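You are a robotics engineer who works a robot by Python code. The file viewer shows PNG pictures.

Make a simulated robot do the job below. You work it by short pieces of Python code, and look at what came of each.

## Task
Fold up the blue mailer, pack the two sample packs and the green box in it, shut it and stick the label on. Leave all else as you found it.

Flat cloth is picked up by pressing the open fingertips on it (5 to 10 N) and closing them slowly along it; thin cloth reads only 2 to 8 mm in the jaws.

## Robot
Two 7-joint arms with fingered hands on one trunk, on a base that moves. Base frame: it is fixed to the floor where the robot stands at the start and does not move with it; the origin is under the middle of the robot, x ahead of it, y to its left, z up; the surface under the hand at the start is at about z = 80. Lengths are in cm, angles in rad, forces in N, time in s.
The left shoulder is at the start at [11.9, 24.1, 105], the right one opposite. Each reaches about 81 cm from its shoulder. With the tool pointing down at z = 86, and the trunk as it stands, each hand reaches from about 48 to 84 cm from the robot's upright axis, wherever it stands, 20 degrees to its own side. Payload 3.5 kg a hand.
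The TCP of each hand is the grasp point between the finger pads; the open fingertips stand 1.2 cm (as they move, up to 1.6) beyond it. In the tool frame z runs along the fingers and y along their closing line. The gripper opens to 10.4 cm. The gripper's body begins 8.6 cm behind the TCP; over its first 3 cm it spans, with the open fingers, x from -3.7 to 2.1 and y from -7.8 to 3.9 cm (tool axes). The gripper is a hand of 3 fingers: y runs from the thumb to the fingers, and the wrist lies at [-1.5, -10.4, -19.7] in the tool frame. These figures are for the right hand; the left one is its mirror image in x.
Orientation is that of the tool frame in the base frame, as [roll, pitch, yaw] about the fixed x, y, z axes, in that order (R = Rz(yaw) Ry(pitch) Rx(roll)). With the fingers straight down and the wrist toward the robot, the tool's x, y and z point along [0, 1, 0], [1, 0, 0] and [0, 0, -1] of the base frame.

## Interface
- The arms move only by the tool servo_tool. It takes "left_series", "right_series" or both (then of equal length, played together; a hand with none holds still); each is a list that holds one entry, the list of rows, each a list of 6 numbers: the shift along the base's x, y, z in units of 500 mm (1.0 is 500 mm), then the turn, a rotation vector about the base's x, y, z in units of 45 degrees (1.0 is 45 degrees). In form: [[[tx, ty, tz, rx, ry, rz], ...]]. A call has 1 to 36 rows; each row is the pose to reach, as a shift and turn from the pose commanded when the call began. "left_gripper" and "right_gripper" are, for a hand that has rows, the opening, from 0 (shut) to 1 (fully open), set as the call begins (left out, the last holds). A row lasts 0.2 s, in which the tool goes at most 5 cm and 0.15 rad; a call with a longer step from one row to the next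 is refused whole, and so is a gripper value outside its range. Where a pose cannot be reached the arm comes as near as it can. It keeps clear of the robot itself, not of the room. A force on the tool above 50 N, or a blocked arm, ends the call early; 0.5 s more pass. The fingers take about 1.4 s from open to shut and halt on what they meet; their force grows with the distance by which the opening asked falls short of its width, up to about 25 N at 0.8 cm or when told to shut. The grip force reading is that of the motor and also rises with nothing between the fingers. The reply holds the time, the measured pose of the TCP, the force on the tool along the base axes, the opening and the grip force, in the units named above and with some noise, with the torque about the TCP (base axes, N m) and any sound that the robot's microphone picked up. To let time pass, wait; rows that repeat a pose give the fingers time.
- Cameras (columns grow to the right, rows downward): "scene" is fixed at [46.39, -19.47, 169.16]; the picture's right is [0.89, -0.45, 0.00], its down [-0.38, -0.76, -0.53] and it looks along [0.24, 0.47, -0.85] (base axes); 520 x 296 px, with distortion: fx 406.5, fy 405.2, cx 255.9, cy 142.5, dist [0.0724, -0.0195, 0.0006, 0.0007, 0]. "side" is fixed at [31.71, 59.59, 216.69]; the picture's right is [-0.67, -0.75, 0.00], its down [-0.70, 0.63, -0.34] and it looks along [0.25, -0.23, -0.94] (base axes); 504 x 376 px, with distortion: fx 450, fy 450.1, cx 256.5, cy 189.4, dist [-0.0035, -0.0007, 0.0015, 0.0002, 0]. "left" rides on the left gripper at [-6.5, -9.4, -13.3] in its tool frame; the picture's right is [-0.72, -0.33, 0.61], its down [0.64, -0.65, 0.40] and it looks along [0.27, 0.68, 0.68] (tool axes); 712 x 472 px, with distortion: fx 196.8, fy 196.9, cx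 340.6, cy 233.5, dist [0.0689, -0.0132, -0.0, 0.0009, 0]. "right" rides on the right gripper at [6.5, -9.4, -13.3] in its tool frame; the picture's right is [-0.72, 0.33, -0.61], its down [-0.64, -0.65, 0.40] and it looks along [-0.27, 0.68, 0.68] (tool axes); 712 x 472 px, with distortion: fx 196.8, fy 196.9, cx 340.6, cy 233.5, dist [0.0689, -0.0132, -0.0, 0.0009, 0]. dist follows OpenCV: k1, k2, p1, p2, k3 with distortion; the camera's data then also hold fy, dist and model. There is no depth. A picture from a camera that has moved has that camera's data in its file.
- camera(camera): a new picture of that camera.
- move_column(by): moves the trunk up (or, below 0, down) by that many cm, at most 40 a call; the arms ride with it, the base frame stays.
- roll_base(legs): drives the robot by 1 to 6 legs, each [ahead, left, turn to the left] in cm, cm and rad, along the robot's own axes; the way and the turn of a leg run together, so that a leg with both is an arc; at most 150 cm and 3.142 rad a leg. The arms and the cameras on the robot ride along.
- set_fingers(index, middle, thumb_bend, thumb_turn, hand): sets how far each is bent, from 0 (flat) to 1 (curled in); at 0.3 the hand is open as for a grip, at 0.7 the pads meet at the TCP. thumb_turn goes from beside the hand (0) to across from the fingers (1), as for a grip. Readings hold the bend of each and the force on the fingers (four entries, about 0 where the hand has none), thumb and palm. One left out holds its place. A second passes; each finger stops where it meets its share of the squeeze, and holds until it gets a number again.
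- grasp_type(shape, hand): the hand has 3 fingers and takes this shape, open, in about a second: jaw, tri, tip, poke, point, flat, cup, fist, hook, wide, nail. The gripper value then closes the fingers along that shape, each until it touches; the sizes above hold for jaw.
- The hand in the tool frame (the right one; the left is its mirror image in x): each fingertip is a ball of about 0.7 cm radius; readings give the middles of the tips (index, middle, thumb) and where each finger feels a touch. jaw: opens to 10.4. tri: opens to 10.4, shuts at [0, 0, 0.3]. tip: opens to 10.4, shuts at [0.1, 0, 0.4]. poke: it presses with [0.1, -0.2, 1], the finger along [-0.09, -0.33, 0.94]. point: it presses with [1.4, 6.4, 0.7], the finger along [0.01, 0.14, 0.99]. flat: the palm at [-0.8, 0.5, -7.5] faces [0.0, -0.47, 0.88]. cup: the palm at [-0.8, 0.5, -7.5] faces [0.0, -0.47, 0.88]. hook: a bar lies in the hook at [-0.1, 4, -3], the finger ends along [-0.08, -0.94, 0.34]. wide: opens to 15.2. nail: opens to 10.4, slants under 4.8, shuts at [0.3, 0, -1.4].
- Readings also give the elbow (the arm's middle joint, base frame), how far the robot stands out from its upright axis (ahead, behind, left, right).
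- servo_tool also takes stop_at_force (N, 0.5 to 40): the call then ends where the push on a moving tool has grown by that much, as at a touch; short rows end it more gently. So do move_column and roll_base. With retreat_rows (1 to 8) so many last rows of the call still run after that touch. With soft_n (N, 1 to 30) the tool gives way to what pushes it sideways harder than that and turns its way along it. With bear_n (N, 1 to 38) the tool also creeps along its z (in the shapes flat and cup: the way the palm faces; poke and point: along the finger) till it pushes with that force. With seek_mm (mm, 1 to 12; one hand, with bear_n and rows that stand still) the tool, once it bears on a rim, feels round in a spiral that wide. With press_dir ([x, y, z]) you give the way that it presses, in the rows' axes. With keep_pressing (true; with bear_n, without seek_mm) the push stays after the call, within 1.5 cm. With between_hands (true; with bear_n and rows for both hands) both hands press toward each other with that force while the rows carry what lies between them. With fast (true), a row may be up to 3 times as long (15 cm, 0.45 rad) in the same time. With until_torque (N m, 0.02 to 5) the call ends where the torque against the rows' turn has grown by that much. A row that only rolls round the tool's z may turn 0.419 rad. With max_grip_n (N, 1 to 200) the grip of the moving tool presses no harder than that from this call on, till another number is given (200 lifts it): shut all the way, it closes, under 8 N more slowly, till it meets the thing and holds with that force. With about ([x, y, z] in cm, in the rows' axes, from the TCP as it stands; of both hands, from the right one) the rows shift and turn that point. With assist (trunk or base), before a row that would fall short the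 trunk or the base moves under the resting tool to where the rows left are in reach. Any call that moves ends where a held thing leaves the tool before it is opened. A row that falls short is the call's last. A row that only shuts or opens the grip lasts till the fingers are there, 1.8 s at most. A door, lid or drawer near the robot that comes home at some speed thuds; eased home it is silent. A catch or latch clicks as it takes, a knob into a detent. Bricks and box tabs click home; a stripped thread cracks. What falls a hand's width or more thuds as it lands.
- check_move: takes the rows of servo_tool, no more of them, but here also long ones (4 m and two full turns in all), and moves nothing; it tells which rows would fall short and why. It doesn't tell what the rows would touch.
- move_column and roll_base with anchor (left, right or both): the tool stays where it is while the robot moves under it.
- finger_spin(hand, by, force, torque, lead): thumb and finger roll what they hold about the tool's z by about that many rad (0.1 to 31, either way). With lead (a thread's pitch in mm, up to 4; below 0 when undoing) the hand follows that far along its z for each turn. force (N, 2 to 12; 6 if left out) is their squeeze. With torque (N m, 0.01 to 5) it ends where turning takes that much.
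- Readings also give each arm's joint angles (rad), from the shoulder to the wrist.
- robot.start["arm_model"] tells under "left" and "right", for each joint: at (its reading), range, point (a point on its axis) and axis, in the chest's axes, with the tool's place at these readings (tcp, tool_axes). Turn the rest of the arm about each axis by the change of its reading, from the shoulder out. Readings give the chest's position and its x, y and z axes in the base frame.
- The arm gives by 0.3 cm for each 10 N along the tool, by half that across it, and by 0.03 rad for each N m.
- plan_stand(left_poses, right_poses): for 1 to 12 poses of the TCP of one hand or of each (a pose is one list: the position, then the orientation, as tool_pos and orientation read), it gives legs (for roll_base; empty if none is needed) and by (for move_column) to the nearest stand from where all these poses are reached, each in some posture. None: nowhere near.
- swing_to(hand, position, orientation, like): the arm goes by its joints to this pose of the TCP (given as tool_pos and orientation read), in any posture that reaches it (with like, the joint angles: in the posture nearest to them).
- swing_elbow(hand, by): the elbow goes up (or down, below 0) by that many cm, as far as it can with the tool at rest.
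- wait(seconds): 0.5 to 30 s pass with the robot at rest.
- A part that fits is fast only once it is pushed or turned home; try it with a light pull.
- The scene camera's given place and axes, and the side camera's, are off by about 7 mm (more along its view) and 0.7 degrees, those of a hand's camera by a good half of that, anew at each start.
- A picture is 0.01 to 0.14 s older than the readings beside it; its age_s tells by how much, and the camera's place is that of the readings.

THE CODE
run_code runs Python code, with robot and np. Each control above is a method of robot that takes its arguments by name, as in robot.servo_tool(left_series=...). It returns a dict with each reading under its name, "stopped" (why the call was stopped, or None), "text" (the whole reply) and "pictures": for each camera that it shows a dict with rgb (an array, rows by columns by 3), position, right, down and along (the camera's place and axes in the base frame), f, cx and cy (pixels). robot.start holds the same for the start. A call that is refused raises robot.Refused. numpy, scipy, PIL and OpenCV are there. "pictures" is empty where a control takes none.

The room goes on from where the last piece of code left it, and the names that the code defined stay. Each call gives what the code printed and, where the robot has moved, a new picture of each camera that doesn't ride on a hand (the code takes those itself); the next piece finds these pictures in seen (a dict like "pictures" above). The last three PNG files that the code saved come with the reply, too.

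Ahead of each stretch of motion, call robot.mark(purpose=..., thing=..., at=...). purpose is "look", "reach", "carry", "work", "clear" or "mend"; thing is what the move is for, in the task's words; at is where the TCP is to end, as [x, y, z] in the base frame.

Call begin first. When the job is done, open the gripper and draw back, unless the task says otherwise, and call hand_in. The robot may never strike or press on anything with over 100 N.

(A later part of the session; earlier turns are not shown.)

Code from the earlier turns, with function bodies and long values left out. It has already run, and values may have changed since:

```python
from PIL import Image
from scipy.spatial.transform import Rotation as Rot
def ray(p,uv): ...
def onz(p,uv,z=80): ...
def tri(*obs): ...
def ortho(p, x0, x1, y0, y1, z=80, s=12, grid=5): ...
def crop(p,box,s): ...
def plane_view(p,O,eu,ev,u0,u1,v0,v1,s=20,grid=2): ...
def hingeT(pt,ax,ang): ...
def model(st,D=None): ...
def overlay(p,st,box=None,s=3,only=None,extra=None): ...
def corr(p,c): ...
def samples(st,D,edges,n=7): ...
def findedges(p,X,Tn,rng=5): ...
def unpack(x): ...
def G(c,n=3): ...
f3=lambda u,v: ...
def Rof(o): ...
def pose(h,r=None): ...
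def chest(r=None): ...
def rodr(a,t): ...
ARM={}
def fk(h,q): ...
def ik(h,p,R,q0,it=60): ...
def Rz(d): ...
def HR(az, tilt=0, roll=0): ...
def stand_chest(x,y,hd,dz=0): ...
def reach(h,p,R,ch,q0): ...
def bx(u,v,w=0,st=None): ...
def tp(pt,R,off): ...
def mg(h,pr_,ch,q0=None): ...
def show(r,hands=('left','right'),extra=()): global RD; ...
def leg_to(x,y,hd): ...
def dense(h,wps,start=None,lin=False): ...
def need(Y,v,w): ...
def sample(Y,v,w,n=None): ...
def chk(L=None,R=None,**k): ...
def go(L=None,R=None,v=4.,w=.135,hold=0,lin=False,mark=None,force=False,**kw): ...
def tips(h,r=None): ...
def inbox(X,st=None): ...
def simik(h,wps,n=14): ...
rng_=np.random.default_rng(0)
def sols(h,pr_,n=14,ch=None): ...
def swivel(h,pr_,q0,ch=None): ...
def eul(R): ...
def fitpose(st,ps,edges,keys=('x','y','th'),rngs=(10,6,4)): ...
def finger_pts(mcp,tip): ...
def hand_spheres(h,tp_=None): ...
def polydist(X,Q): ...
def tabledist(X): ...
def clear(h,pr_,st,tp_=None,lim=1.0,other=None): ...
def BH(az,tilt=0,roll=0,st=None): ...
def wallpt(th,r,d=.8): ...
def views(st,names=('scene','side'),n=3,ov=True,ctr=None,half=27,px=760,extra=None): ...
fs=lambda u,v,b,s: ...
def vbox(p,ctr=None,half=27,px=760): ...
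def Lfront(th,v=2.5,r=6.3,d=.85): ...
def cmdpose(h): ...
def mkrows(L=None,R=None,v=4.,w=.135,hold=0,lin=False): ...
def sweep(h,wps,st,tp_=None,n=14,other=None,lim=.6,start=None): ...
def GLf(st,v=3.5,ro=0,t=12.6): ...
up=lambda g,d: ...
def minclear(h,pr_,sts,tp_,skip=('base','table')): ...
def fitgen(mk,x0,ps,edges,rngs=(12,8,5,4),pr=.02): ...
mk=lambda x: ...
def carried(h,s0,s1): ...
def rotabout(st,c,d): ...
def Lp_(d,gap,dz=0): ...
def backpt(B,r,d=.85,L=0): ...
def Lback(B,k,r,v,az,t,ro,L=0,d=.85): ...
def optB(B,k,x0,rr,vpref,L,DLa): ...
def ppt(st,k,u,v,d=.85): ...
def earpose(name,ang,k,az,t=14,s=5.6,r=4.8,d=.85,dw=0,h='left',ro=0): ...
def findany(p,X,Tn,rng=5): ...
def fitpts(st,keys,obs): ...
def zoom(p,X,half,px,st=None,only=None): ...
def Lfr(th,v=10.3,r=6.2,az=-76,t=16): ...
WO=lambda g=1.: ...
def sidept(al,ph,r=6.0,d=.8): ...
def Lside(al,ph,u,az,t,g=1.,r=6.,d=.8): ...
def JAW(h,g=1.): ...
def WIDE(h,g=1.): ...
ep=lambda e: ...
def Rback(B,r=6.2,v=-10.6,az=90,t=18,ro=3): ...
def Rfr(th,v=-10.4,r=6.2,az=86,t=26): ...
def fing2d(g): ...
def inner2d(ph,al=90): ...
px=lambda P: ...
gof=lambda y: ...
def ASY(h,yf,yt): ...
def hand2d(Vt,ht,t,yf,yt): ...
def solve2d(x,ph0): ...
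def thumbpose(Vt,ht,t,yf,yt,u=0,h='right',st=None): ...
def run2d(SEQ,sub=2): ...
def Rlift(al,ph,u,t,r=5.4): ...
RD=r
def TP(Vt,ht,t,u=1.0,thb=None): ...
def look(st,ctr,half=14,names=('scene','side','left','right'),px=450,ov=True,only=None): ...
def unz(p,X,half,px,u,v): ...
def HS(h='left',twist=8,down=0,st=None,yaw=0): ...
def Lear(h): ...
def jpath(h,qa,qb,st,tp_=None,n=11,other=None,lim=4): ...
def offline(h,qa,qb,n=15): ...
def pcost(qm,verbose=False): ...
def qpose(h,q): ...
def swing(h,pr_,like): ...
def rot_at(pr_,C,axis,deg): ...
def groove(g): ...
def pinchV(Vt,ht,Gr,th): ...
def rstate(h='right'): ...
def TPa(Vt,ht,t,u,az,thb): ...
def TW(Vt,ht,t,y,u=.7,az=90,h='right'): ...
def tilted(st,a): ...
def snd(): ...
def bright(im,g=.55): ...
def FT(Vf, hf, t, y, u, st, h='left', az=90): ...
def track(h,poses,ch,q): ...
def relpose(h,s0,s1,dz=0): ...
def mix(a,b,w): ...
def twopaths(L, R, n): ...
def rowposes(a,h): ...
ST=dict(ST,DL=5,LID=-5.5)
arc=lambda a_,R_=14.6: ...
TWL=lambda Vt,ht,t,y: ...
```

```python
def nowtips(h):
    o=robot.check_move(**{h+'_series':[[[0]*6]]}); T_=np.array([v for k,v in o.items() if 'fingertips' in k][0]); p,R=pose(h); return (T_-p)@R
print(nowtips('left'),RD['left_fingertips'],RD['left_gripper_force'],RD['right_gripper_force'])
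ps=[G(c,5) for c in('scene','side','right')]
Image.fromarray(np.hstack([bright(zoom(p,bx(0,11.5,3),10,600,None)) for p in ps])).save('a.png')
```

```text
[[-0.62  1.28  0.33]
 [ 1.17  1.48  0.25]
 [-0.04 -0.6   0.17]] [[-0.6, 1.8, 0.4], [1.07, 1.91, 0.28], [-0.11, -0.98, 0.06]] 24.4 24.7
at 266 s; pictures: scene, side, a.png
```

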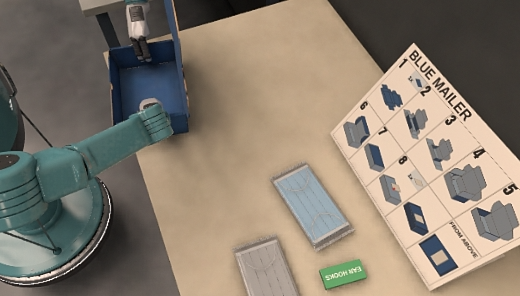

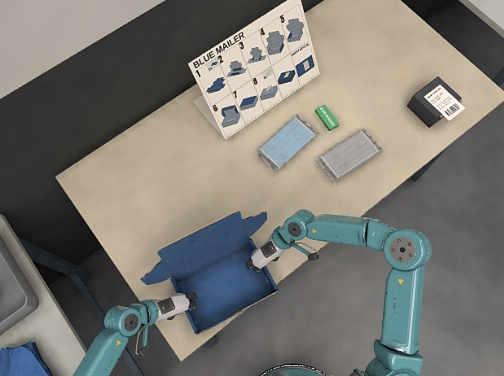

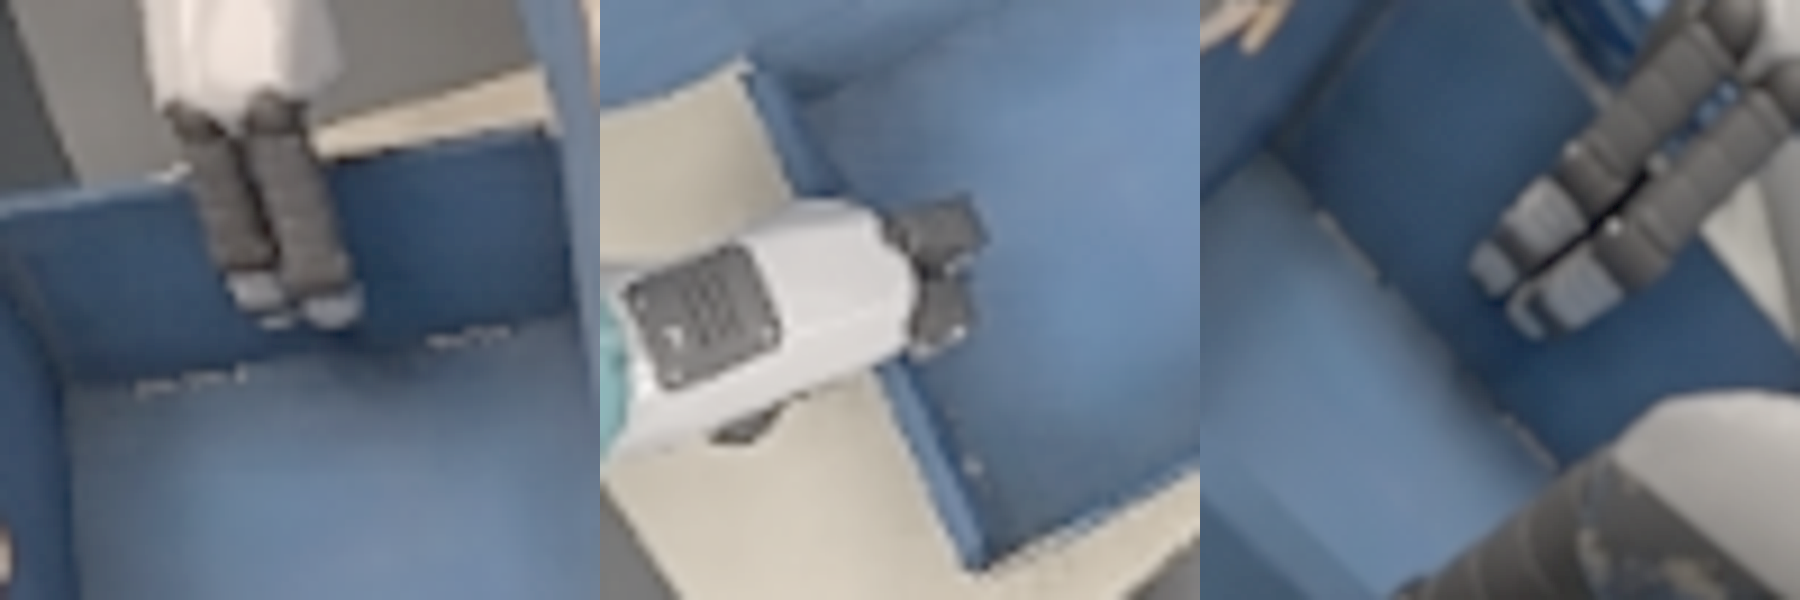

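```python
go(L=[(bx(-.1,12.55,2.2),BH(-90,5))],v=.3,hold=1); rstate('left'); snd()
```

```text
t=268.0 stopped=None
 left p=[54.87, 66.94, 83.32] F=[-1.5, 13.4, 22.8] T=[-0.04, -0.01, -0.05] open=1.57 ff=[11.8, 3.8, 0.1, 0.0, 28.4, 0.1] q=[ 2.07  0.81 -1.98  1.75 -0.83  0.78  2.14]
  left_touch: [[-0.55, 0.8, 0.23], [1.15, 0.8, 0.06], [-0.15, -0.27, 0.05]]
  right_touch: [[0.68, 0.65, 0.32], [-1.09, 0.67, 0.15], [-0.03, -0.28, 0.11]]
  left joints allow a turn about the tool's z of: [5.585, -0.524]
  heard: click, click
tips [[-0.55, 11.43, 3.16], [1.11, 11.33, 3.21], [-0.14, 13.14, 3.18]] touch [[-0.53, 11.8, 3.07], [1.16, 11.82, 3.25], [-0.14, 12.88, 3.14]] tilt 5.7
sound: ['heard: click, click']
at 268 s; pictures: scene, side
```

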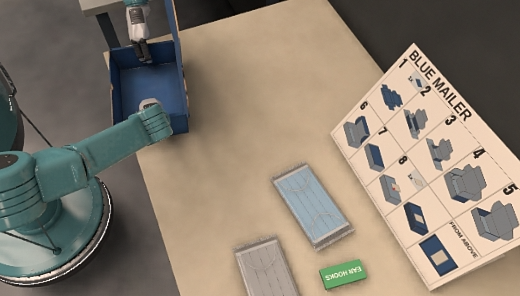

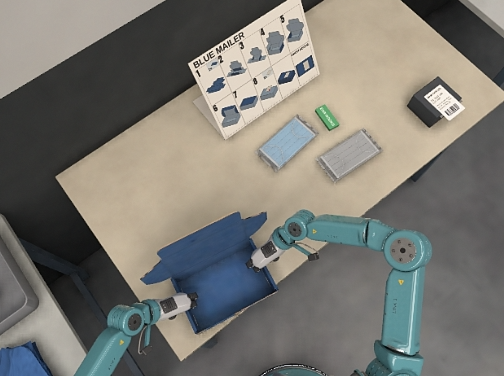

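```python
ST=dict(ST,SL=90,PL=90,IL=90,FL=90,BL=90)
Sg,Dg=G('scene',10),G('side',10)
def zz(p,X,half,px=600): return zoom(p,np.array(X,float),half,px,None)
Image.fromarray(np.vstack([np.hstack([zz(p,(74.2,8.8,81),14),zz(p,(57.5,-3.4,81),14),zz(p,(72.2,-7.8,81),8)]) for p in(Sg,Dg)])).save('a.png')
Image.fromarray(np.hstack([zz(Dg,(51,-37,85),13,900),zz(Dg,(90,2,92),26,900)])).save('b.png')
```

```text
at 268 s; pictures: a.png, b.png
```

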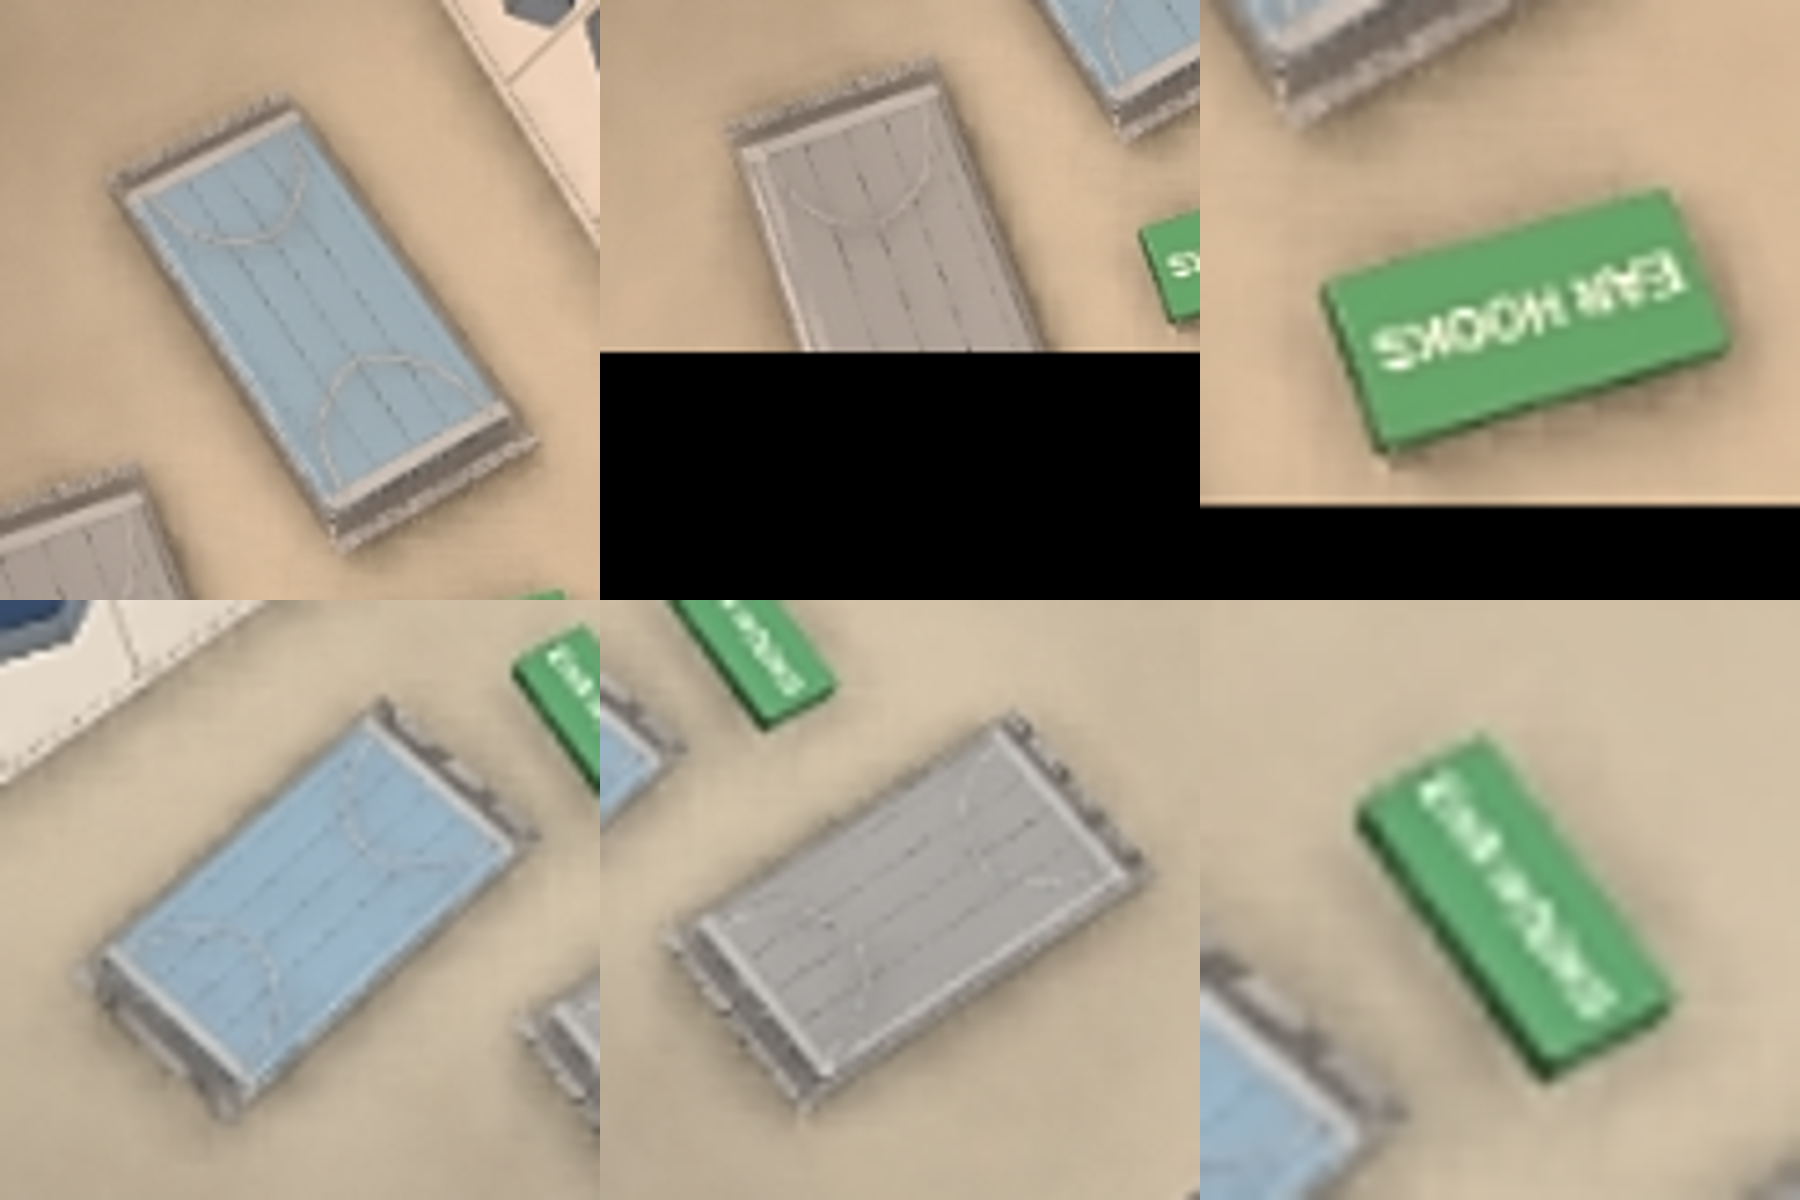

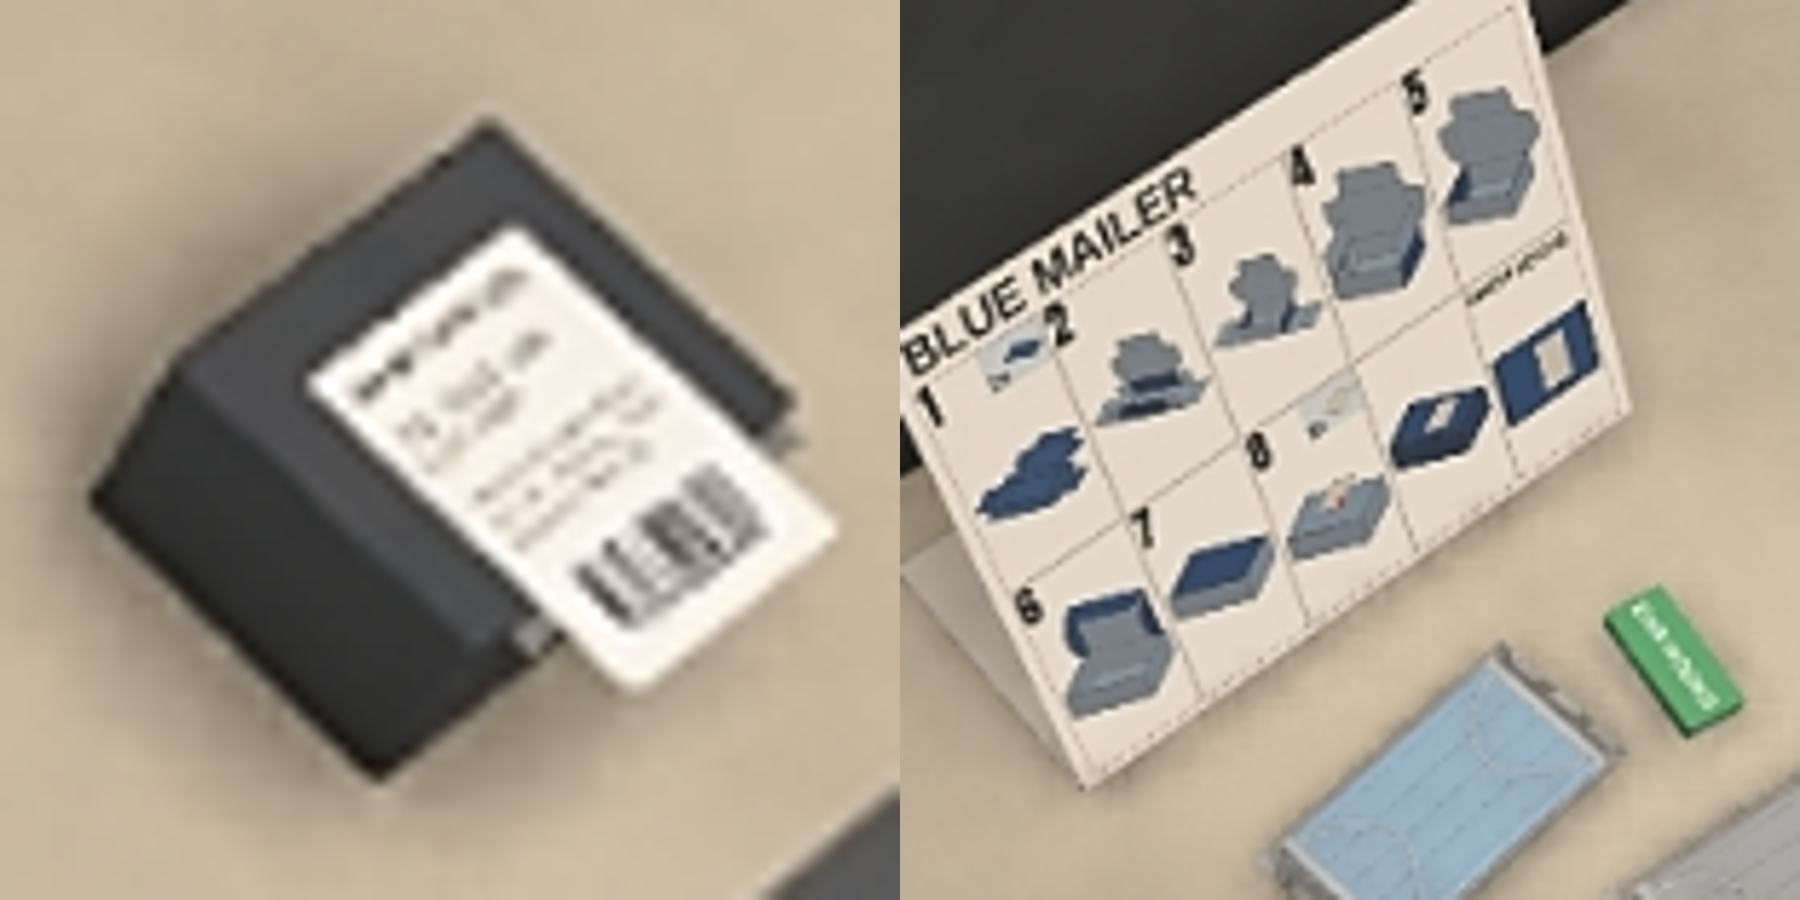

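```python
def T2(X,half,a,b,ox=0):
    X=np.array(X,float); return tri((Sg,unz(Sg,X,half,600,a[0]-ox,a[1])),(Dg,unz(Dg,X,half,600,b[0]-ox,b[1]-600)))
Xb=(74.2,8.8,81); Xy=(57.5,-3.4,81); Xg=(72.2,-7.8,81)
for nm_,X,hf,ox,prs in(('blue top',Xb,14,0,[((127,198),(248,1088)),((296,110),(106,958)),((510,412),(374,715)),((332,512),(517,845))]),
  ('blue film',Xb,14,0,[((107,180),(230,1120)),((285,92),(78,975)),((540,440),(382,698)),((343,552),(542,833))]),
  ('grey top',Xy,14,600,[((743,150),(828,1078)),((938,84),(695,922))]),('grey film',Xy,14,600,[((725,125),(808,1112)),((932,57),(665,935))]),
  ('green',Xg,8,1200,[((1324,282),(1553,1062)),((1668,188),(1362,805)),((1730,337),(1482,733)),((1388,440),(1677,992))])):
    print(nm_,[np.round(T2(X,hf,a,b,ox)[0] if isinstance(T2(X,hf,a,b,ox),tuple) else T2(X,hf,a,b,ox),2).tolist() for a,b in prs])
for z in(82.3,): print('grey top far',[onz(Dg,unz(Dg,np.array(Xy,float),14,600,u-600,v-600),z).round(2) for u,v in((828,1078),(695,922),(1000,728),(1130,882))])
print('green bottom',[onz(Dg,unz(Dg,np.array(Xg,float),8,600,u-1200,v-600),80).round(2) for u,v in((1355,825),(1546,1084),(1670,1015))])
```

```text
blue top [[69.37, 17.02, 81.49], [78.52, 17.51, 81.53], [79.24, 0.24, 81.99], [70.08, -0.11, 81.82]]
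blue film [[69.01, 18.48, 80.96], [78.84, 18.84, 80.97], [80.08, -1.16, 80.86], [69.86, -1.66, 81.2]]
grey top [[53.99, 5.46, 82.0], [63.35, 4.37, 81.41]]
grey film [[53.67, 7.01, 81.38], [63.8, 5.7, 81.12]]
green [[68.35, -5.26, 81.32], [77.22, -7.0, 80.97], [76.48, -10.68, 81.31], [67.73, -9.09, 81.31]]
grey top far [array([[53.92,  5.58, 82.3 ]]), array([[63.1 ,  4.73, 82.3 ]]), array([[ 60.82, -12.37,  82.3 ]]), array([[ 51.63, -11.17,  82.3 ]])]
green bottom [array([[77.13, -6.9 , 80.  ]]), array([[68.36, -5.31, 80.  ]]), array([[67.65, -9.13, 80.  ]])]
at 268 s; pictures: none, as the robot has not moved
```

```python
GOODS={'grey':(57.45,-3.5,-7.7),'blue':(74.3,8.65,2.4),'green':(72.43,-8.0,-10.7)}
def lidframe(st,al):
    B=np.radians(st['B']); H=bx(8.21+7.65*np.cos(B),0,7.65*np.sin(B),st); Q=Rz(st['th']); a=np.radians(al)
    return H,Q@np.array([-np.sin(a),0,np.cos(a)]),Q@np.array([-np.cos(a),0,-np.sin(a)]),Q@np.array([0,1.,0])   # hinge, s, inner normal, v
def GP(h,st,de,al,y=1.67,din=3.0,dout=6.1,s=11,tilt=0,gap=1.62,dz=0):
    sv=1 if h=='left' else -1; H,es,ni,ev=lidframe(st,al); d=np.radians(de)
    ed=sv*ev*np.cos(d)+ni*np.sin(d); n=-sv*ev*np.sin(d)+ni*np.cos(d); O=H+(s+dz)*es+sv*11.7*ev
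    M=O+din*ed+gap/2*n; Th=O+dout*ed-gap/2*n; w=(M-Th)/np.linalg.norm(M-Th); z=-es
    y0=(np.sqrt(np.linalg.norm(M-Th)**2-1.21)-.08)/2; T_=WIDE(h,gof(y0)); vt=T_[1]-T_[2]; vt[2]=0; vt/=np.linalg.norm(vt); zt=np.array([0,0,1.])
    R=np.array([np.cross(w,z),w,z]).T@np.array([np.cross(vt,zt),vt,zt])
    R=Rot.from_rotvec(-ev*np.radians(tilt)).as_matrix()@R
    return (M+Th)/2-R@((T_[1]+T_[2])/2),R
def lidst(st,al,de,T=0): return dict(st,LID=al+90-st['B'],DL=de,DR=de,T=T)
S2=dict(ST,x=55,y=40,th=0,B=88.5,F=87)
SEQG=[(0,-5,8),(30,-5,8),(60,-3,10),(92,0,12),(92,25,12),(92,50,12)]
for de,al,tl in SEQG:
    P=GP('right',S2,de,al,tilt=tl); print(de,al,inbox(P[0],S2).round(1),'wrist',inbox(P[0]+P[1]@[-1.5,-10.4,-19.7],S2).round(0),clear('right',P,lidst(S2,al,de),WIDE('right',gof(1.63)),lim=.7))
qR=np.array([2.33,.66,-2.36,1.71,-.4,.68,1.81]); qL=np.array(RD['left_joint angles'])
for sx in(4,8,12):
  for dz in(0,10,20):
    ch=stand_chest(sx,40,0,dz); Ps=[(bx(0,-12.5,3,S2),BH(90,5,0,S2))]+[GP('right',S2,de,al,tilt=tl) for de,al,tl in SEQG]
    print(sx,dz,track('right',Ps,ch,qR)[0])
```

```text
0 -5 [  8.9 -16.6  18.9] wrist [ 16. -23.  39.] {'DR:middle': 0.0, 'DR:thumb': -0.4}
30 -5 [  6.5 -15.8  19.1] wrist [ 10. -25.  39.] {'DR:middle': 0.0, 'DR:thumb': -0.4}
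60 -3 [  4.5 -13.8  19.1] wrist [  1. -24.  39.] {'DR:middle': 0.0, 'DR:thumb': -0.3}
92 0 [  3.5 -11.1  18.9] wrist [ -7. -19.  37.] {'DR:middle': 0.0, 'DR:thumb': -0.2}
92 25 [ -0.8 -11.1  15.7] wrist [-18. -19.  28.] {'DR:middle': 0.0, 'DR:thumb': -0.2}
92 50 [ -3.4 -11.1  11.1] wrist [-24. -19.  15.] {'DR:middle': 0.0, 'DR:thumb': -0.2}
4 0 ['0.69(j7)', '0.05(j6)', '0.51(j6)', '0.33(j7)', 'X5', 'X3', 'X12']
4 10 ['0.81(j4)', '0.26(j6)', '0.66(j6)', '0.33(j7)', '0.00(j7)', 'X2', '0.09(j4)']
4 20 ['0.96(j3)', '0.37(j6)', '0.77(j6)', '0.36(j7)', '0.12(j7)', '0.03(j5)', '0.43(j4)']
8 0 ['0.53(j4)', '0.21(j6)', '0.56(j6)', '0.22(j7)', 'X11', 'X11', 'X23']
8 10 ['0.63(j4)', '0.37(j6)', '0.72(j6)', '0.20(j7)', '0.00(j7)', 'X10', '0.01(j4)']
8 20 ['0.85(j4)', '0.48(j6)', '0.83(j6)', '0.25(j7)', '0.11(j7)', '0.03(j5)', '0.36(j4)']
12 0 ['0.36(j4)', '0.29(j6)', '0.61(j6)', '0.11(j7)', 'X18', 'X16', 'X36']
12 10 ['0.46(j4)', '0.44(j6)', '0.73(j4)', '0.08(j7)', 'X4', 'X21', 'X4']
12 20 ['0.68(j4)', '0.55(j6)', '0.74(j4)', '0.16(j7)', '0.09(j4)', 'X3', '0.31(j4)']
at 268 s; pictures: none, as the robot has not moved
```

```python
def allsols(h,P,ch,n=24):
    out=[]; m=ARM[h]
    for i in range(n):
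        q,e,m_,pts=reach(h,*P,ch,m['lo']+(m['hi']-m['lo'])*(.1+.8*rng_.random(7)))
        if e<.5 and m_>.05 and not any(abs(q-o).max()<.6 for o in out): out.append(q)
    return out
def track2(h,Ps,ch,q,sub=4):
    o=[];Q=[]
    for i,P in enumerate(Ps):
        mm=9; lab=''
        for w in (np.linspace(0,1,sub+1)[1:] if i else [1]):
            P0=Ps[max(i-1,0)]; Pw=(P0[0]*(1-w)+P[0]*w,Rot.from_rotvec(w*Rot.from_matrix(P[1]@P0[1].T).as_rotvec()).as_matrix()@P0[1])
            q,e,m_,pts=reach(h,*Pw,ch,q); v=m_ if e<.5 else -e
            if v<mm: mm=v; lab='%.2f(j%d)'%(m_,1+np.minimum(q-ARM[h]['lo'],ARM[h]['hi']-q).argmin()) if e<.5 else 'X%.0f'%e
        o.append(lab);Q.append(q.round(1))
    return o,Q
print(robot.start['right_joint angles'],robot.start['left_joint angles'])
for sx,dz in((2,10),(2,20),(6,15),(6,25)):
    ch=stand_chest(sx,40,0,dz); Ps=[GP('right',S2,de,al,tilt=tl) for de,al,tl in SEQG]; print('stand',sx,dz)
    for q in allsols('right',Ps[1],ch):
        o0,Q0=track2('right',[Ps[1],Ps[0]],ch,q); o,Q=track2('right',Ps[1:],ch,q); print('  ',o0[1],o,Q0[1],Q[2],Q[-1])
```

```text
[2.169, 0.066, -1.21, 2.005, -1.747, 2.004, -1.302] [-0.126, 1.042, 1.351, 2.241, 1.513, -1.911, 0.161]
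stand 2 10
   0.15(j6) ['0.60(j6)', '0.39(j7)', '0.00(j7)', 'X1', 'X1'] [ 2.   0.2 -1.7  0.5 -0.8  1.9  1.1] [ 1.   0.2 -0.3  2.1 -2.5  1.8  3. ] [-0.1 -0.1 -0.1  2.4 -2.5  0.5  1.7]
   0.09(j6) ['0.48(j6)', '0.60(j6)', '0.43(j4)', '0.04(j4)', '0.02(j4)'] [ 1.9  0.2 -1.4  0.5  2.  -1.9 -2. ] [ 1.7  0.8 -1.3  2.1  1.  -1.1  0.5] [ 0.5  0.9 -1.1  2.4 -0.9 -0.8  0.8]
stand 2 20
   0.27(j6) ['0.70(j6)', '0.43(j7)', '0.12(j7)', '0.02(j5)', '0.13(j5)'] [ 1.8  0.2 -1.7  0.5 -1.   1.7  1. ] [ 0.7  0.2 -0.3  2.  -2.6  1.5  2.9] [-0.1  0.2 -0.3  2.  -1.8  0.1  1.2]
   0.21(j6) ['0.58(j6)', '0.70(j6)', '0.47(j4)', '0.22(j4)', '0.25(j4)'] [ 1.7  0.2 -1.4  0.5  1.9 -1.8 -2.1] [ 1.3  0.8 -1.2  2.   0.8 -1.   0.4] [ 0.3  0.7 -1.   2.  -1.4 -0.7  1.2]
stand 6 15
   0.39(j6) ['0.72(j6)', '0.27(j7)', '0.00(j7)', 'X1', '0.01(j4)'] [ 1.9  0.5 -1.7  1.  -0.9  1.6  1.3] [ 0.8  0.2 -0.3  2.2 -2.6  1.8  3. ] [-0.3  0.  -0.2  2.3 -2.1  0.3  1.4]
   X8 ['0.06(j2)', '0.10(j2)', 'X2', 'X1', 'X22'] [-1.1  2.6  1.1  1.1 -0.6  1.5  1.2] [-0.8  2.4  0.9  2.2  0.7 -0.7  1.1] [-1.2  2.6  0.4  2.4 -0.9 -2.   1.5]
   X7 ['0.11(j2)', '0.16(j2)', '0.19(j2)', 'X1', 'X22'] [-1.2  2.6  1.3  1.   2.4 -1.6 -1.9] [-0.8  2.4  0.9  2.2  0.7 -0.7  1.1] [-1.2  2.6  0.4  2.4 -0.9 -2.   1.5]
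   0.29(j6) ['0.59(j6)', '0.59(j4)', '0.27(j4)', 'X1', '0.01(j4)'] [ 1.8  0.5 -1.5  1.   2.1 -1.7 -1.8] [ 1.5  0.9 -1.3  2.2  0.8 -1.1  0.6] [ 0.3  0.8 -1.   2.3 -1.2 -0.7  1. ]
stand 6 25
   0.47(j6) ['0.85(j6)', '0.37(j7)', '0.13(j5)', '0.02(j5)', '0.28(j5)'] [ 1.7  0.4 -1.6  0.9 -1.   1.5  1.2] [ 0.5  0.2 -0.3  2.1 -2.7  1.5  2.8] [ 0.2  0.7 -1.   1.9 -1.7 -0.7  1.4]
   0.38(j6) ['0.67(j6)', '0.67(j4)', '0.38(j4)', '0.24(j4)', '0.30(j4)'] [ 1.6  0.4 -1.4  0.9  1.9 -1.6 -1.9] [ 1.1  0.8 -1.1  2.1  0.6 -1.   0.5] [ 0.2  0.7 -1.   1.9 -1.7 -0.7  1.4]
at 268 s; pictures: none, as the robot has not moved
```

```python
ch=stand_chest(5,40,0,0); print(chest()[0],stand_chest(*RD['robot x, y, heading'][:2],np.degrees(RD['robot x, y, heading'][2]))[0])
def GK(n,h=1.3,t=0): x,y,a_=GOODS[n]; return np.array([x,y,80+h]),HR(a_,t)
Pin=lambda h,u=0,v=0:(bx(u,v,h,S2),BH(0,0,0,S2))
seq=[GK('grey',8),GK('grey'),GK('grey',12),Pin(12),Pin(1.5),Pin(12),GK('blue',10),GK('blue'),Pin(12),GK('green',10),GK('green')]
for q in allsols('right',seq[0],ch): o,Q=track2('right',seq,ch,q); print(o,Q[0],Q[4],Q[7])
Pout=(bx(.5,-12.8,11,S2),BH(90,5,0,S2)); qo,_,_,_=reach('right',*Pout,ch,qR); print('out',qo)
print(track2('right',[Pout,seq[0]],ch,qo,sub=10))
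```

```text
[ 10.85  64.89 105.68] [ 11.27  64.63 105.65]
['0.50(j4)', '0.49(j4)', '0.49(j4)', 'X16', 'X19', 'X18', 'X4', '0.17(j2)', 'X16', '0.03(j2)', '0.30(j1)'] [ 0.1  1.8  0.1  2.   1.3 -0.9  0.8] [-1.2  2.6  1.3  2.1  0.9 -1.5  1.9] [-0.9  2.4  0.8  1.4  1.5 -0.6  0.8]
['0.03(j2)', '0.13(j2)', '0.10(j2)', 'X57', 'X63', 'X61', 'X42', '0.04(j2)', 'X57', 'X35', '0.31(j2)'] [ 1.9 -0.4  1.6  2.  -1.  -1.5 -1.5] [ 3.  -0.4  2.6  2.5 -0.2 -0.7 -2. ] [ 2.2 -0.3  2.3  1.4 -1.3 -0.8 -1.3]
['0.50(j4)', '0.49(j4)', '0.49(j4)', '0.23(j4)', '0.48(j4)', '0.48(j4)', '0.43(j7)', '0.45(j7)', '0.49(j4)', '0.25(j7)', '0.27(j7)'] [ 1.6  1.5 -1.2  2.  -1.9  1.1 -2.5] [ 2.1  0.2 -1.9  2.  -2.1  1.4 -1.2] [ 1.8  0.9 -1.7  1.4 -1.9  0.9 -2.5]
['0.50(j4)', '0.49(j4)', '0.49(j4)', '0.23(j4)', '0.48(j4)', '0.48(j4)', '0.50(j4)', '0.85(j6)', '0.49(j4)', '0.43(j4)', '0.88(j6)'] [ 0.9  1.5 -0.4  2.   1.2 -1.2  0.7] [ 2.   0.2 -1.8  2.   0.9 -1.5  1.9] [ 1.6  0.8 -1.3  1.4  1.1 -1.1  0.6]
['0.50(j4)', '0.49(j4)', '0.49(j4)', 'X16', 'X19', 'X18', 'X4', '0.15(j2)', 'X16', '0.02(j2)', '0.28(j7)'] [ 0.1  2.  -0.   2.  -1.8  0.7 -2.3] [-1.2  2.6  1.3  2.1 -2.2  1.5 -1.2] [-0.9  2.4  0.8  1.4 -1.6  0.6 -2.4]
['0.15(j2)', '0.17(j2)', '0.12(j2)', 'X57', 'X61', 'X60', 'X43', '0.07(j2)', 'X57', 'X35', '0.32(j2)'] [ 2.4 -0.3  2.1  2.   1.9  1.1  1.4] [ 3.  -0.4  2.6  2.5  2.9  0.7  1.2] [ 2.2 -0.3  2.3  1.4  1.8  0.7  1.8]
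['0.50(j4)', '0.49(j4)', '0.49(j4)', '0.23(j4)', '0.48(j4)', '0.48(j4)', '0.50(j4)', '0.85(j6)', '0.49(j4)', '0.43(j4)', '0.88(j6)'] [ 1.5  1.5 -1.1  2.   1.2 -1.1  0.7] [ 2.   0.2 -1.8  2.   0.9 -1.5  1.9] [ 1.6  0.8 -1.3  1.4  1.1 -1.1  0.6]
out [ 1.99  0.89 -1.6   1.82 -0.99  1.05  2.39]
(['0.61(j7)', 'X10'], [array([ 2. ,  0.9, -1.6,  1.8, -1. ,  1.1,  2.4]), array([ 0.8,  0.4,  0.4,  2. , -2.7,  2. ,  3. ])])
at 268 s; pictures: none, as the robot has not moved
```

```python
show(RD)
Lu=up(pose('left'),1.5); Ru=up(pose('right'),1.5)
a=twopaths([Lu],[Ru],[3]); robot.mark(purpose='carry',thing='blue mailer: to the goods',at=[56,27.4,84])
show(robot.servo_tool(**a))
leg=leg_to(5,40,0); print(leg)
show(robot.roll_base(legs=[leg])); print(RD['robot x, y, heading'])
pl,pr=pose('left')[0],pose('right')[0]; print((pl+pr)/2,np.degrees(np.arctan2(*(pl-pr)[:2][::-1]))-90)
```

```text
t=268.0 stopped=None
 left p=[54.87, 66.94, 83.32] F=[-1.5, 13.4, 22.8] T=[-0.04, -0.01, -0.05] open=1.57 ff=[11.8, 3.8, 0.1, 0.0, 28.4, 0.1] q=[ 2.07  0.81 -1.98  1.75 -0.83  0.78  2.14]
 right p=[49.39, 42.09, 83.25] F=[1.9, -4.2, 4.6] T=[0.04, -0.02, 0.0] open=0.99 ff=[13.3, 5.6, 0.1, 0.1, 22.7, 0.0] q=[ 2.32  0.66 -2.36  1.7  -0.4   0.67  1.81]
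  left_touch: [[-0.55, 0.8, 0.23], [1.15, 0.8, 0.06], [-0.15, -0.27, 0.05]]
  right_touch: [[0.68, 0.65, 0.32], [-1.09, 0.67, 0.15], [-0.03, -0.28, 0.11]]
  left joints allow a turn about the tool's z of: [5.585, -0.524]
  heard: click, click
left max step 0.9 cm 0.000 rad
right max step 0.6 cm 0.000 rad
t=269.1 stopped=None
 left p=[54.74, 66.94, 84.8] F=[-0.7, 0.2, 0.1] T=[-0.02, 0.01, -0.05] open=1.43 ff=[14.0, 5.5, 0.0, 0.1, 19.0, 0.1] q=[ 2.14  0.82 -2.    1.77 -0.8   0.8   2.16]
 right p=[49.29, 41.97, 84.7] F=[0.4, 0.0, 0.4] T=[0.06, -0.01, -0.06] open=0.90 ff=[14.5, 5.7, 0.0, 0.0, 19.5, 0.0] q=[ 2.33  0.7  -2.29  1.72 -0.49  0.72  1.9 ]
  left_touch: [[-0.42, 0.87, 0.22], [1.09, 0.89, 0.26], [-0.04, 0.01, 0.12]]
  right_touch: [[0.72, 0.65, 0.33], [-1.07, 0.66, 0.18], [0.11, -0.24, 0.07]]
  left joints allow a turn about the tool's z of: [5.585, -0.524]
  right joints allow a turn about the tool's z of: [0.524, -5.411]
[6.822964865513904, -26.43446881148181, 0.243]
t=270.9 stopped=None
 left p=[56.83, 52.23, 84.78] F=[-0.4, -2.4, -0.3] T=[0.01, 0.04, -0.06] open=1.32 ff=[14.4, 6.1, 0.0, 0.1, 19.1, 0.1] q=[ 2.14  0.81 -2.    1.76 -0.8   0.8   2.15]
 right p=[57.35, 26.52, 84.7] F=[0.8, 1.4, -0.3] T=[0.07, -0.01, -0.06] open=0.91 ff=[15.7, 6.0, 0.0, 0.0, 20.2, 0.1] q=[ 2.33  0.7  -2.29  1.72 -0.49  0.73  1.9 ]
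  left_touch: [[-0.53, 0.93, 0.29], [1.08, 0.85, 0.2], [-0.05, 0.04, 0.13]]
  right_touch: [[0.71, 0.63, 0.3], [-1.06, 0.74, 0.24], [0.1, -0.25, 0.15]]
[4.83, 39.87, -0.006]
[57.09 39.38 84.74] 1.1586831471727663
at 271 s; pictures: scene, side
```

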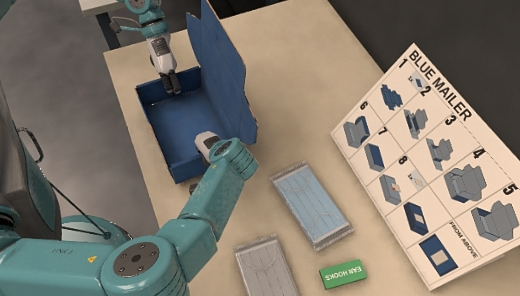

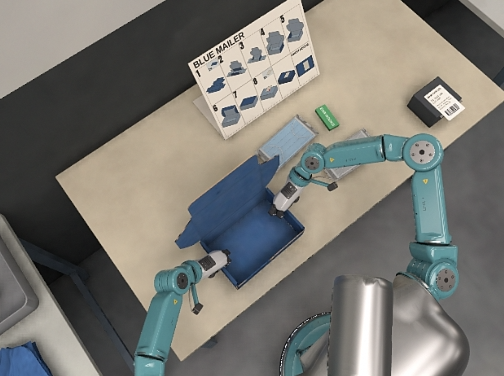

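```python
dn=lambda h:(pose(h)[0]+[-.8,0.2,-1.5],pose(h)[1])
a=twopaths([dn('left')],[dn('right')],[4]); show(robot.servo_tool(**a))
pl,Rl=pose('left'); pr,Rr=pose('right')
ST=dict(ST,x=(pl[0]+pr[0])/2-.25,y=(pl[1]+pr[1])/2+.1,th=0.5,F=86.5,B=88.5)
Lw=[(pl+[0,0,.1],Rl),(pl+[0,0,7],Rl),(pl+[-1,7,11],Rl)]; Rw=[(pr+[0,0,.1],Rr),(pr+[0,0,7],Rr),(pr+[-1,-8,11],Rr)]
a=twopaths(Lw,Rw,[2,3,3]); print(robot.check_move(**a)['text'])
robot.mark(purpose='clear',thing='blue mailer',at=[round(float(x),1) for x in Rw[-1][0]])
show(robot.servo_tool(**a,left_gripper=.2,right_gripper=.2)); snd()
ps=[G(c,4) for c in('scene','side')]
EB=[('F',2),('F',1),('F',3),('T',1),('T',4),('T',7),('DL',2),('DL',3),('DL',4),('DR',2),('DR',3),('DR',4),('SR',1),('SL',1),('base',0),('base',3)]
st=fitpose(ST,ps,EB,keys=('x','y','th','LID','DL','DR'),rngs=(6,4,3))
look(st,bx(0,0,9,st),half=22)
```

```text
left max step 0.4 cm 0.000 rad
right max step 0.4 cm 0.000 rad
t=272.1 stopped=None
 left p=[56.01, 52.54, 83.5] F=[0.5, 1.0, 1.9] T=[-0.01, 0.0, -0.02] open=1.32 ff=[13.4, 5.5, 0.0, 0.1, 20.2, 0.1] q=[ 2.12  0.83 -2.02  1.8  -0.83  0.76  2.15]
 right p=[56.63, 26.89, 83.26] F=[0.4, -1.8, 0.5] T=[-0.03, -0.04, -0.03] open=0.91 ff=[14.2, 5.4, 0.0, 0.1, 21.2, 0.0] q=[ 2.27  0.72 -2.26  1.75 -0.56  0.7   1.95]
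  left_touch: [[-0.34, 0.87, 0.18], [1.12, 0.89, 0.2], [-0.01, 0.02, 0.1]]
  right_touch: [[0.7, 0.7, 0.29], [-1.1, 0.7, 0.15], [0.15, -0.31, 0.11]]
  left joints allow a turn about the tool's z of: [5.585, -0.524]
  right joints allow a turn about the tool's z of: [0.524, -5.411]
left max step 3.6 cm 0.000 rad
right max step 4.0 cm 0.000 rad
every row is in reach
left fingertips at the last pose, as now bent (base frame): [[54.6, 58.2, 94.3], [56.1, 58.1, 94.4], [55.0, 60.0, 94.4]]
right fingertips at the last pose, as now bent (base frame): [[54.9, 19.9, 93.9], [56.7, 19.9, 94.0], [55.5, 18.1, 94.1]]
t=275.0 stopped=None
 left p=[55.08, 59.72, 94.5] F=[0.6, -0.7, -0.6] T=[0.03, 0.0, -0.04] open=3.01 ff=[0.0, 0.0, 0.0, 0.0, 0.0, 0.0] q=[ 2.33  1.02 -1.92  1.77 -0.73  1.12  2.16]
 right p=[55.4, 19.02, 94.07] F=[0.1, -0.4, -0.5] T=[-0.02, 0.01, 0.01] open=3.14 ff=[0.1, 0.0, 0.0, 0.1, 0.0, 0.0] q=[ 2.5   0.95 -2.19  1.73 -0.58  1.07  2.  ]
  left joints allow a turn about the tool's z of: [5.411, -0.698]
  right joints allow a turn about the tool's z of: [0.698, -5.411]
sound: []
n [88, 84] med 0.29 {'x': 55.87, 'y': 39.62, 'z': 80.1, 'th': -0.77, 'F': 86.5, 'B': 88.5, 'LID': -4.64, 'DL': 6.53, 'BL': 90, 'FL': 90, 'SL': 90, 'PL': 90, 'IL': 90, 'BR': 90, 'FR': 90, 'SR': 90, 'PR': 90, 'IR': 90, 'DR': -2.95}
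at 275 s; pictures: scene, side, a.png
```

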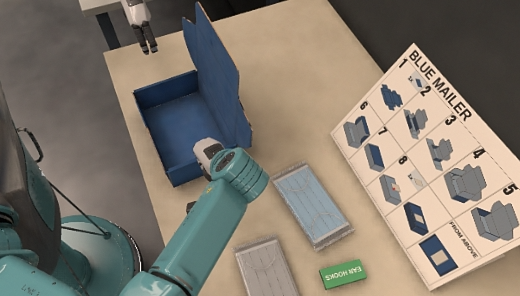

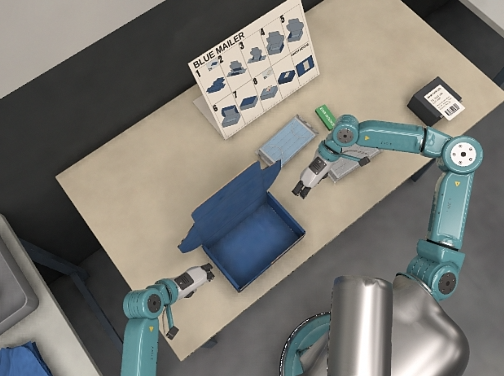

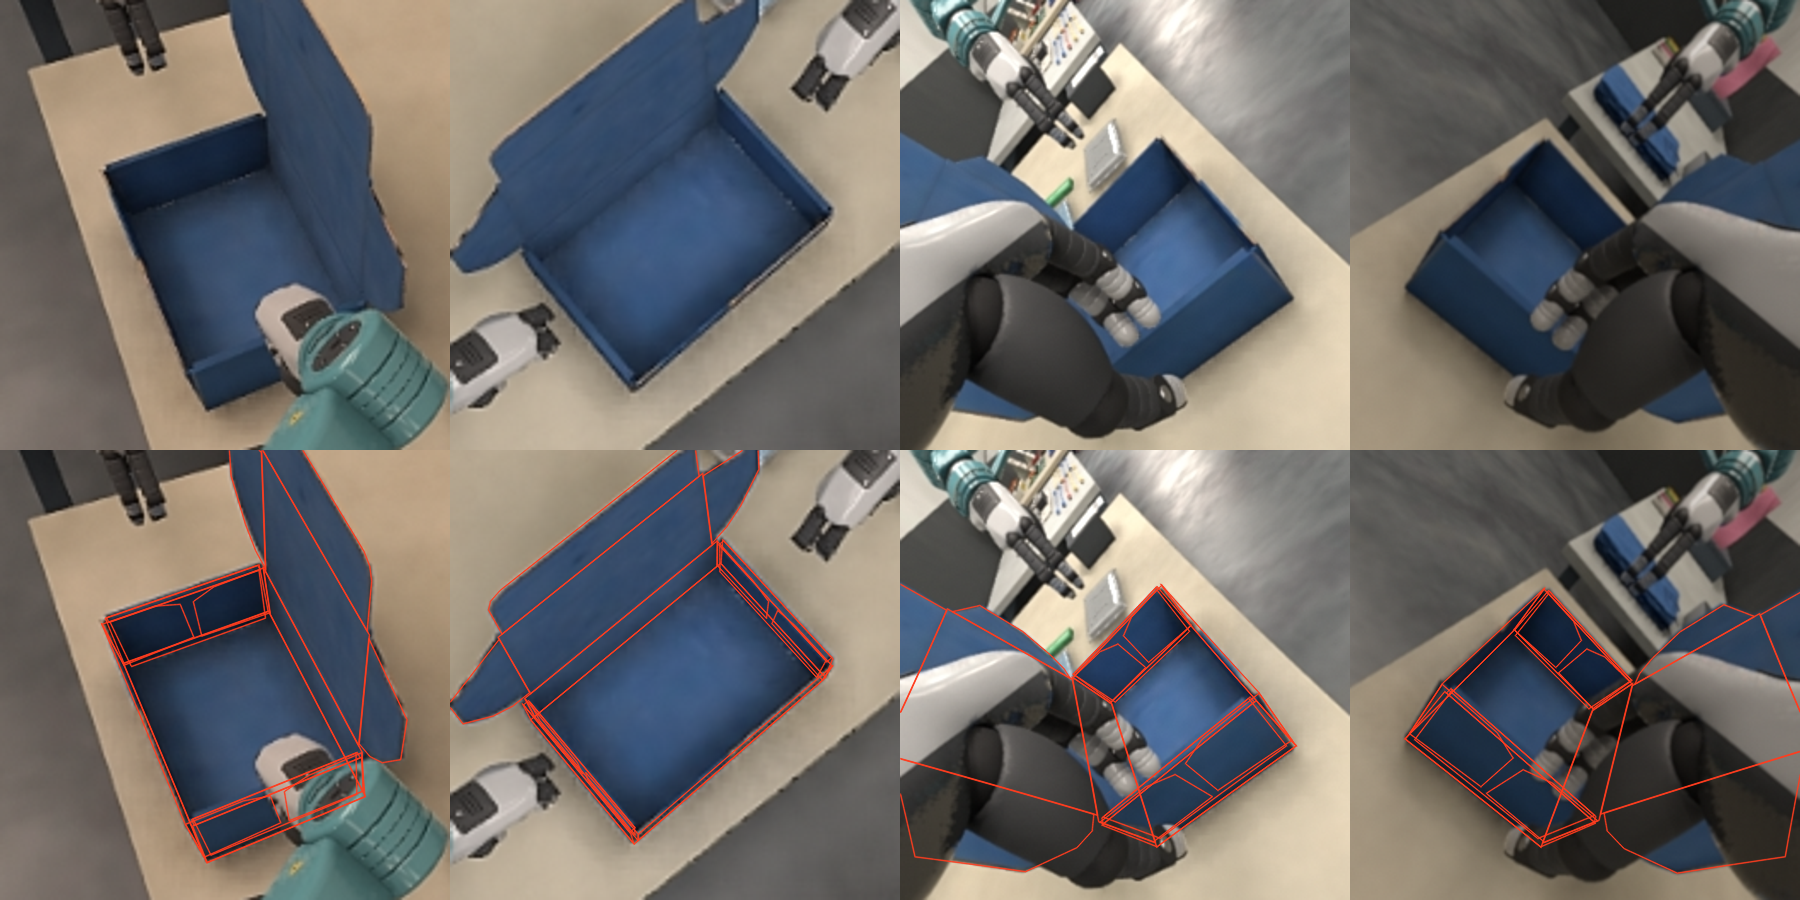

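```python
ST=dict(st); ch=chest()
qa=np.array(RD['right_joint angles']); Pg=GK('grey',10)
for like in([1.5,1.5,-1.1,2.0,1.2,-1.1,.7],[2.0,1.3,-1.7,2.0,1.1,-1.1,.7]):
    qb,e,m_,_=reach('right',*Pg,ch,like); print(qb,e,m_)
    jpath('right',qa,qb,ST,WIDE('right',.2),n=9,lim=5)
```

```text
[ 1.54  1.49 -1.07  1.99  1.24 -1.23  0.66] 3.294725041363793e-06 0.5191803950408909
0.0 tcp [55. 19. 94.] box [ -0. -21.  14.] z [ 0.   0.1 -1. ] wrist [ 57.   7. 113.] elb [ 33.  -7. 115.] {}
0.1 tcp [59. 24. 98.] box [  3. -15.  18.] z [ 0.2  0.4 -0.9] wrist [ 56.   6. 112.] elb [ 33.  -9. 113.] {'DR:middle': 4.4, 'LID:middle': 4.5}
0.2 tcp [ 63.  25. 103.] box [  8. -14.  23.] z [ 0.4  0.6 -0.7] wrist [ 55.   5. 111.] elb [ 32. -10. 110.] {'LID:middle': 1.2, 'T:middle': 1.2, 'DR:middle': 1.4}
0.4 tcp [ 68.  22. 107.] box [ 12. -18.  27.] z [ 0.6  0.6 -0.6] wrist [ 54.   4. 110.] elb [ 31. -11. 108.] {'DR:thumb': 3.3, 'T:index': 4.3}
0.5 tcp [ 71.  16. 107.] box [ 16. -24.  27.] z [ 0.7  0.4 -0.6] wrist [ 53.   3. 109.] elb [ 29. -12. 107.] {}
0.6 tcp [ 72.   9. 104.] box [ 17. -31.  24.] z [ 0.7  0.3 -0.7] wrist [ 52.   1. 109.] elb [ 28. -12. 106.] {}
0.8 tcp [70.  3. 99.] box [ 15. -37.  19.] z [ 0.6  0.1 -0.8] wrist [ 50.  -1. 109.] elb [ 26. -13. 105.] {}
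0.9 tcp [65. -1. 94.] box [ 10. -41.  14.] z [ 0.3  0.  -0.9] wrist [ 49.  -2. 109.] elb [ 23. -14. 104.] {}
1.0 tcp [57. -4. 90.] box [  2. -43.  10.] z [-0. -0. -1.] wrist [ 47.  -4. 110.] elb [ 21. -14. 105.] {}
max off line 20.541536395390434
[ 1.68  1.5  -1.22  1.99  1.24 -1.21  0.67] 2.55483462791536e-08 0.5191725642148768
0.0 tcp [55. 19. 94.] box [ -0. -21.  14.] z [ 0.   0.1 -1. ] wrist [ 57.   7. 113.] elb [ 33.  -7. 115.] {}
0.1 tcp [59. 24. 98.] box [  3. -16.  18.] z [ 0.2  0.4 -0.9] wrist [ 56.   6. 112.] elb [ 33.  -9. 113.] {'DR:middle': 4.4, 'LID:middle': 4.6}
0.2 tcp [ 63.  25. 103.] box [  8. -15.  23.] z [ 0.4  0.6 -0.7] wrist [ 55.   5. 111.] elb [ 32. -10. 111.] {'LID:middle': 1.4, 'T:middle': 1.5, 'DR:middle': 1.5}
0.4 tcp [ 68.  21. 107.] box [ 12. -18.  27.] z [ 0.6  0.6 -0.6] wrist [ 54.   4. 110.] elb [ 31. -11. 109.] {'DR:thumb': 3.4, 'T:index': 4.6}
0.5 tcp [ 71.  15. 107.] box [ 16. -24.  27.] z [ 0.7  0.4 -0.6] wrist [ 53.   2. 110.] elb [ 29. -12. 108.] {}
0.6 tcp [ 72.   9. 104.] box [ 17. -31.  24.] z [ 0.7  0.3 -0.7] wrist [ 52.   1. 109.] elb [ 27. -12. 106.] {}
0.8 tcp [70.  3. 99.] box [ 15. -37.  19.] z [ 0.6  0.1 -0.8] wrist [ 50.  -1. 109.] elb [ 25. -13. 105.] {}
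0.9 tcp [65. -1. 94.] box [ 10. -41.  14.] z [ 0.3  0.  -0.9] wrist [ 49.  -2. 109.] elb [ 23. -14. 105.] {}
1.0 tcp [57. -4. 90.] box [  2. -43.  10.] z [-0. -0. -1.] wrist [ 47.  -4. 110.] elb [ 21. -14. 105.] {}
max off line 20.522078522957187
at 275 s; pictures: none, as the robot has not moved
```

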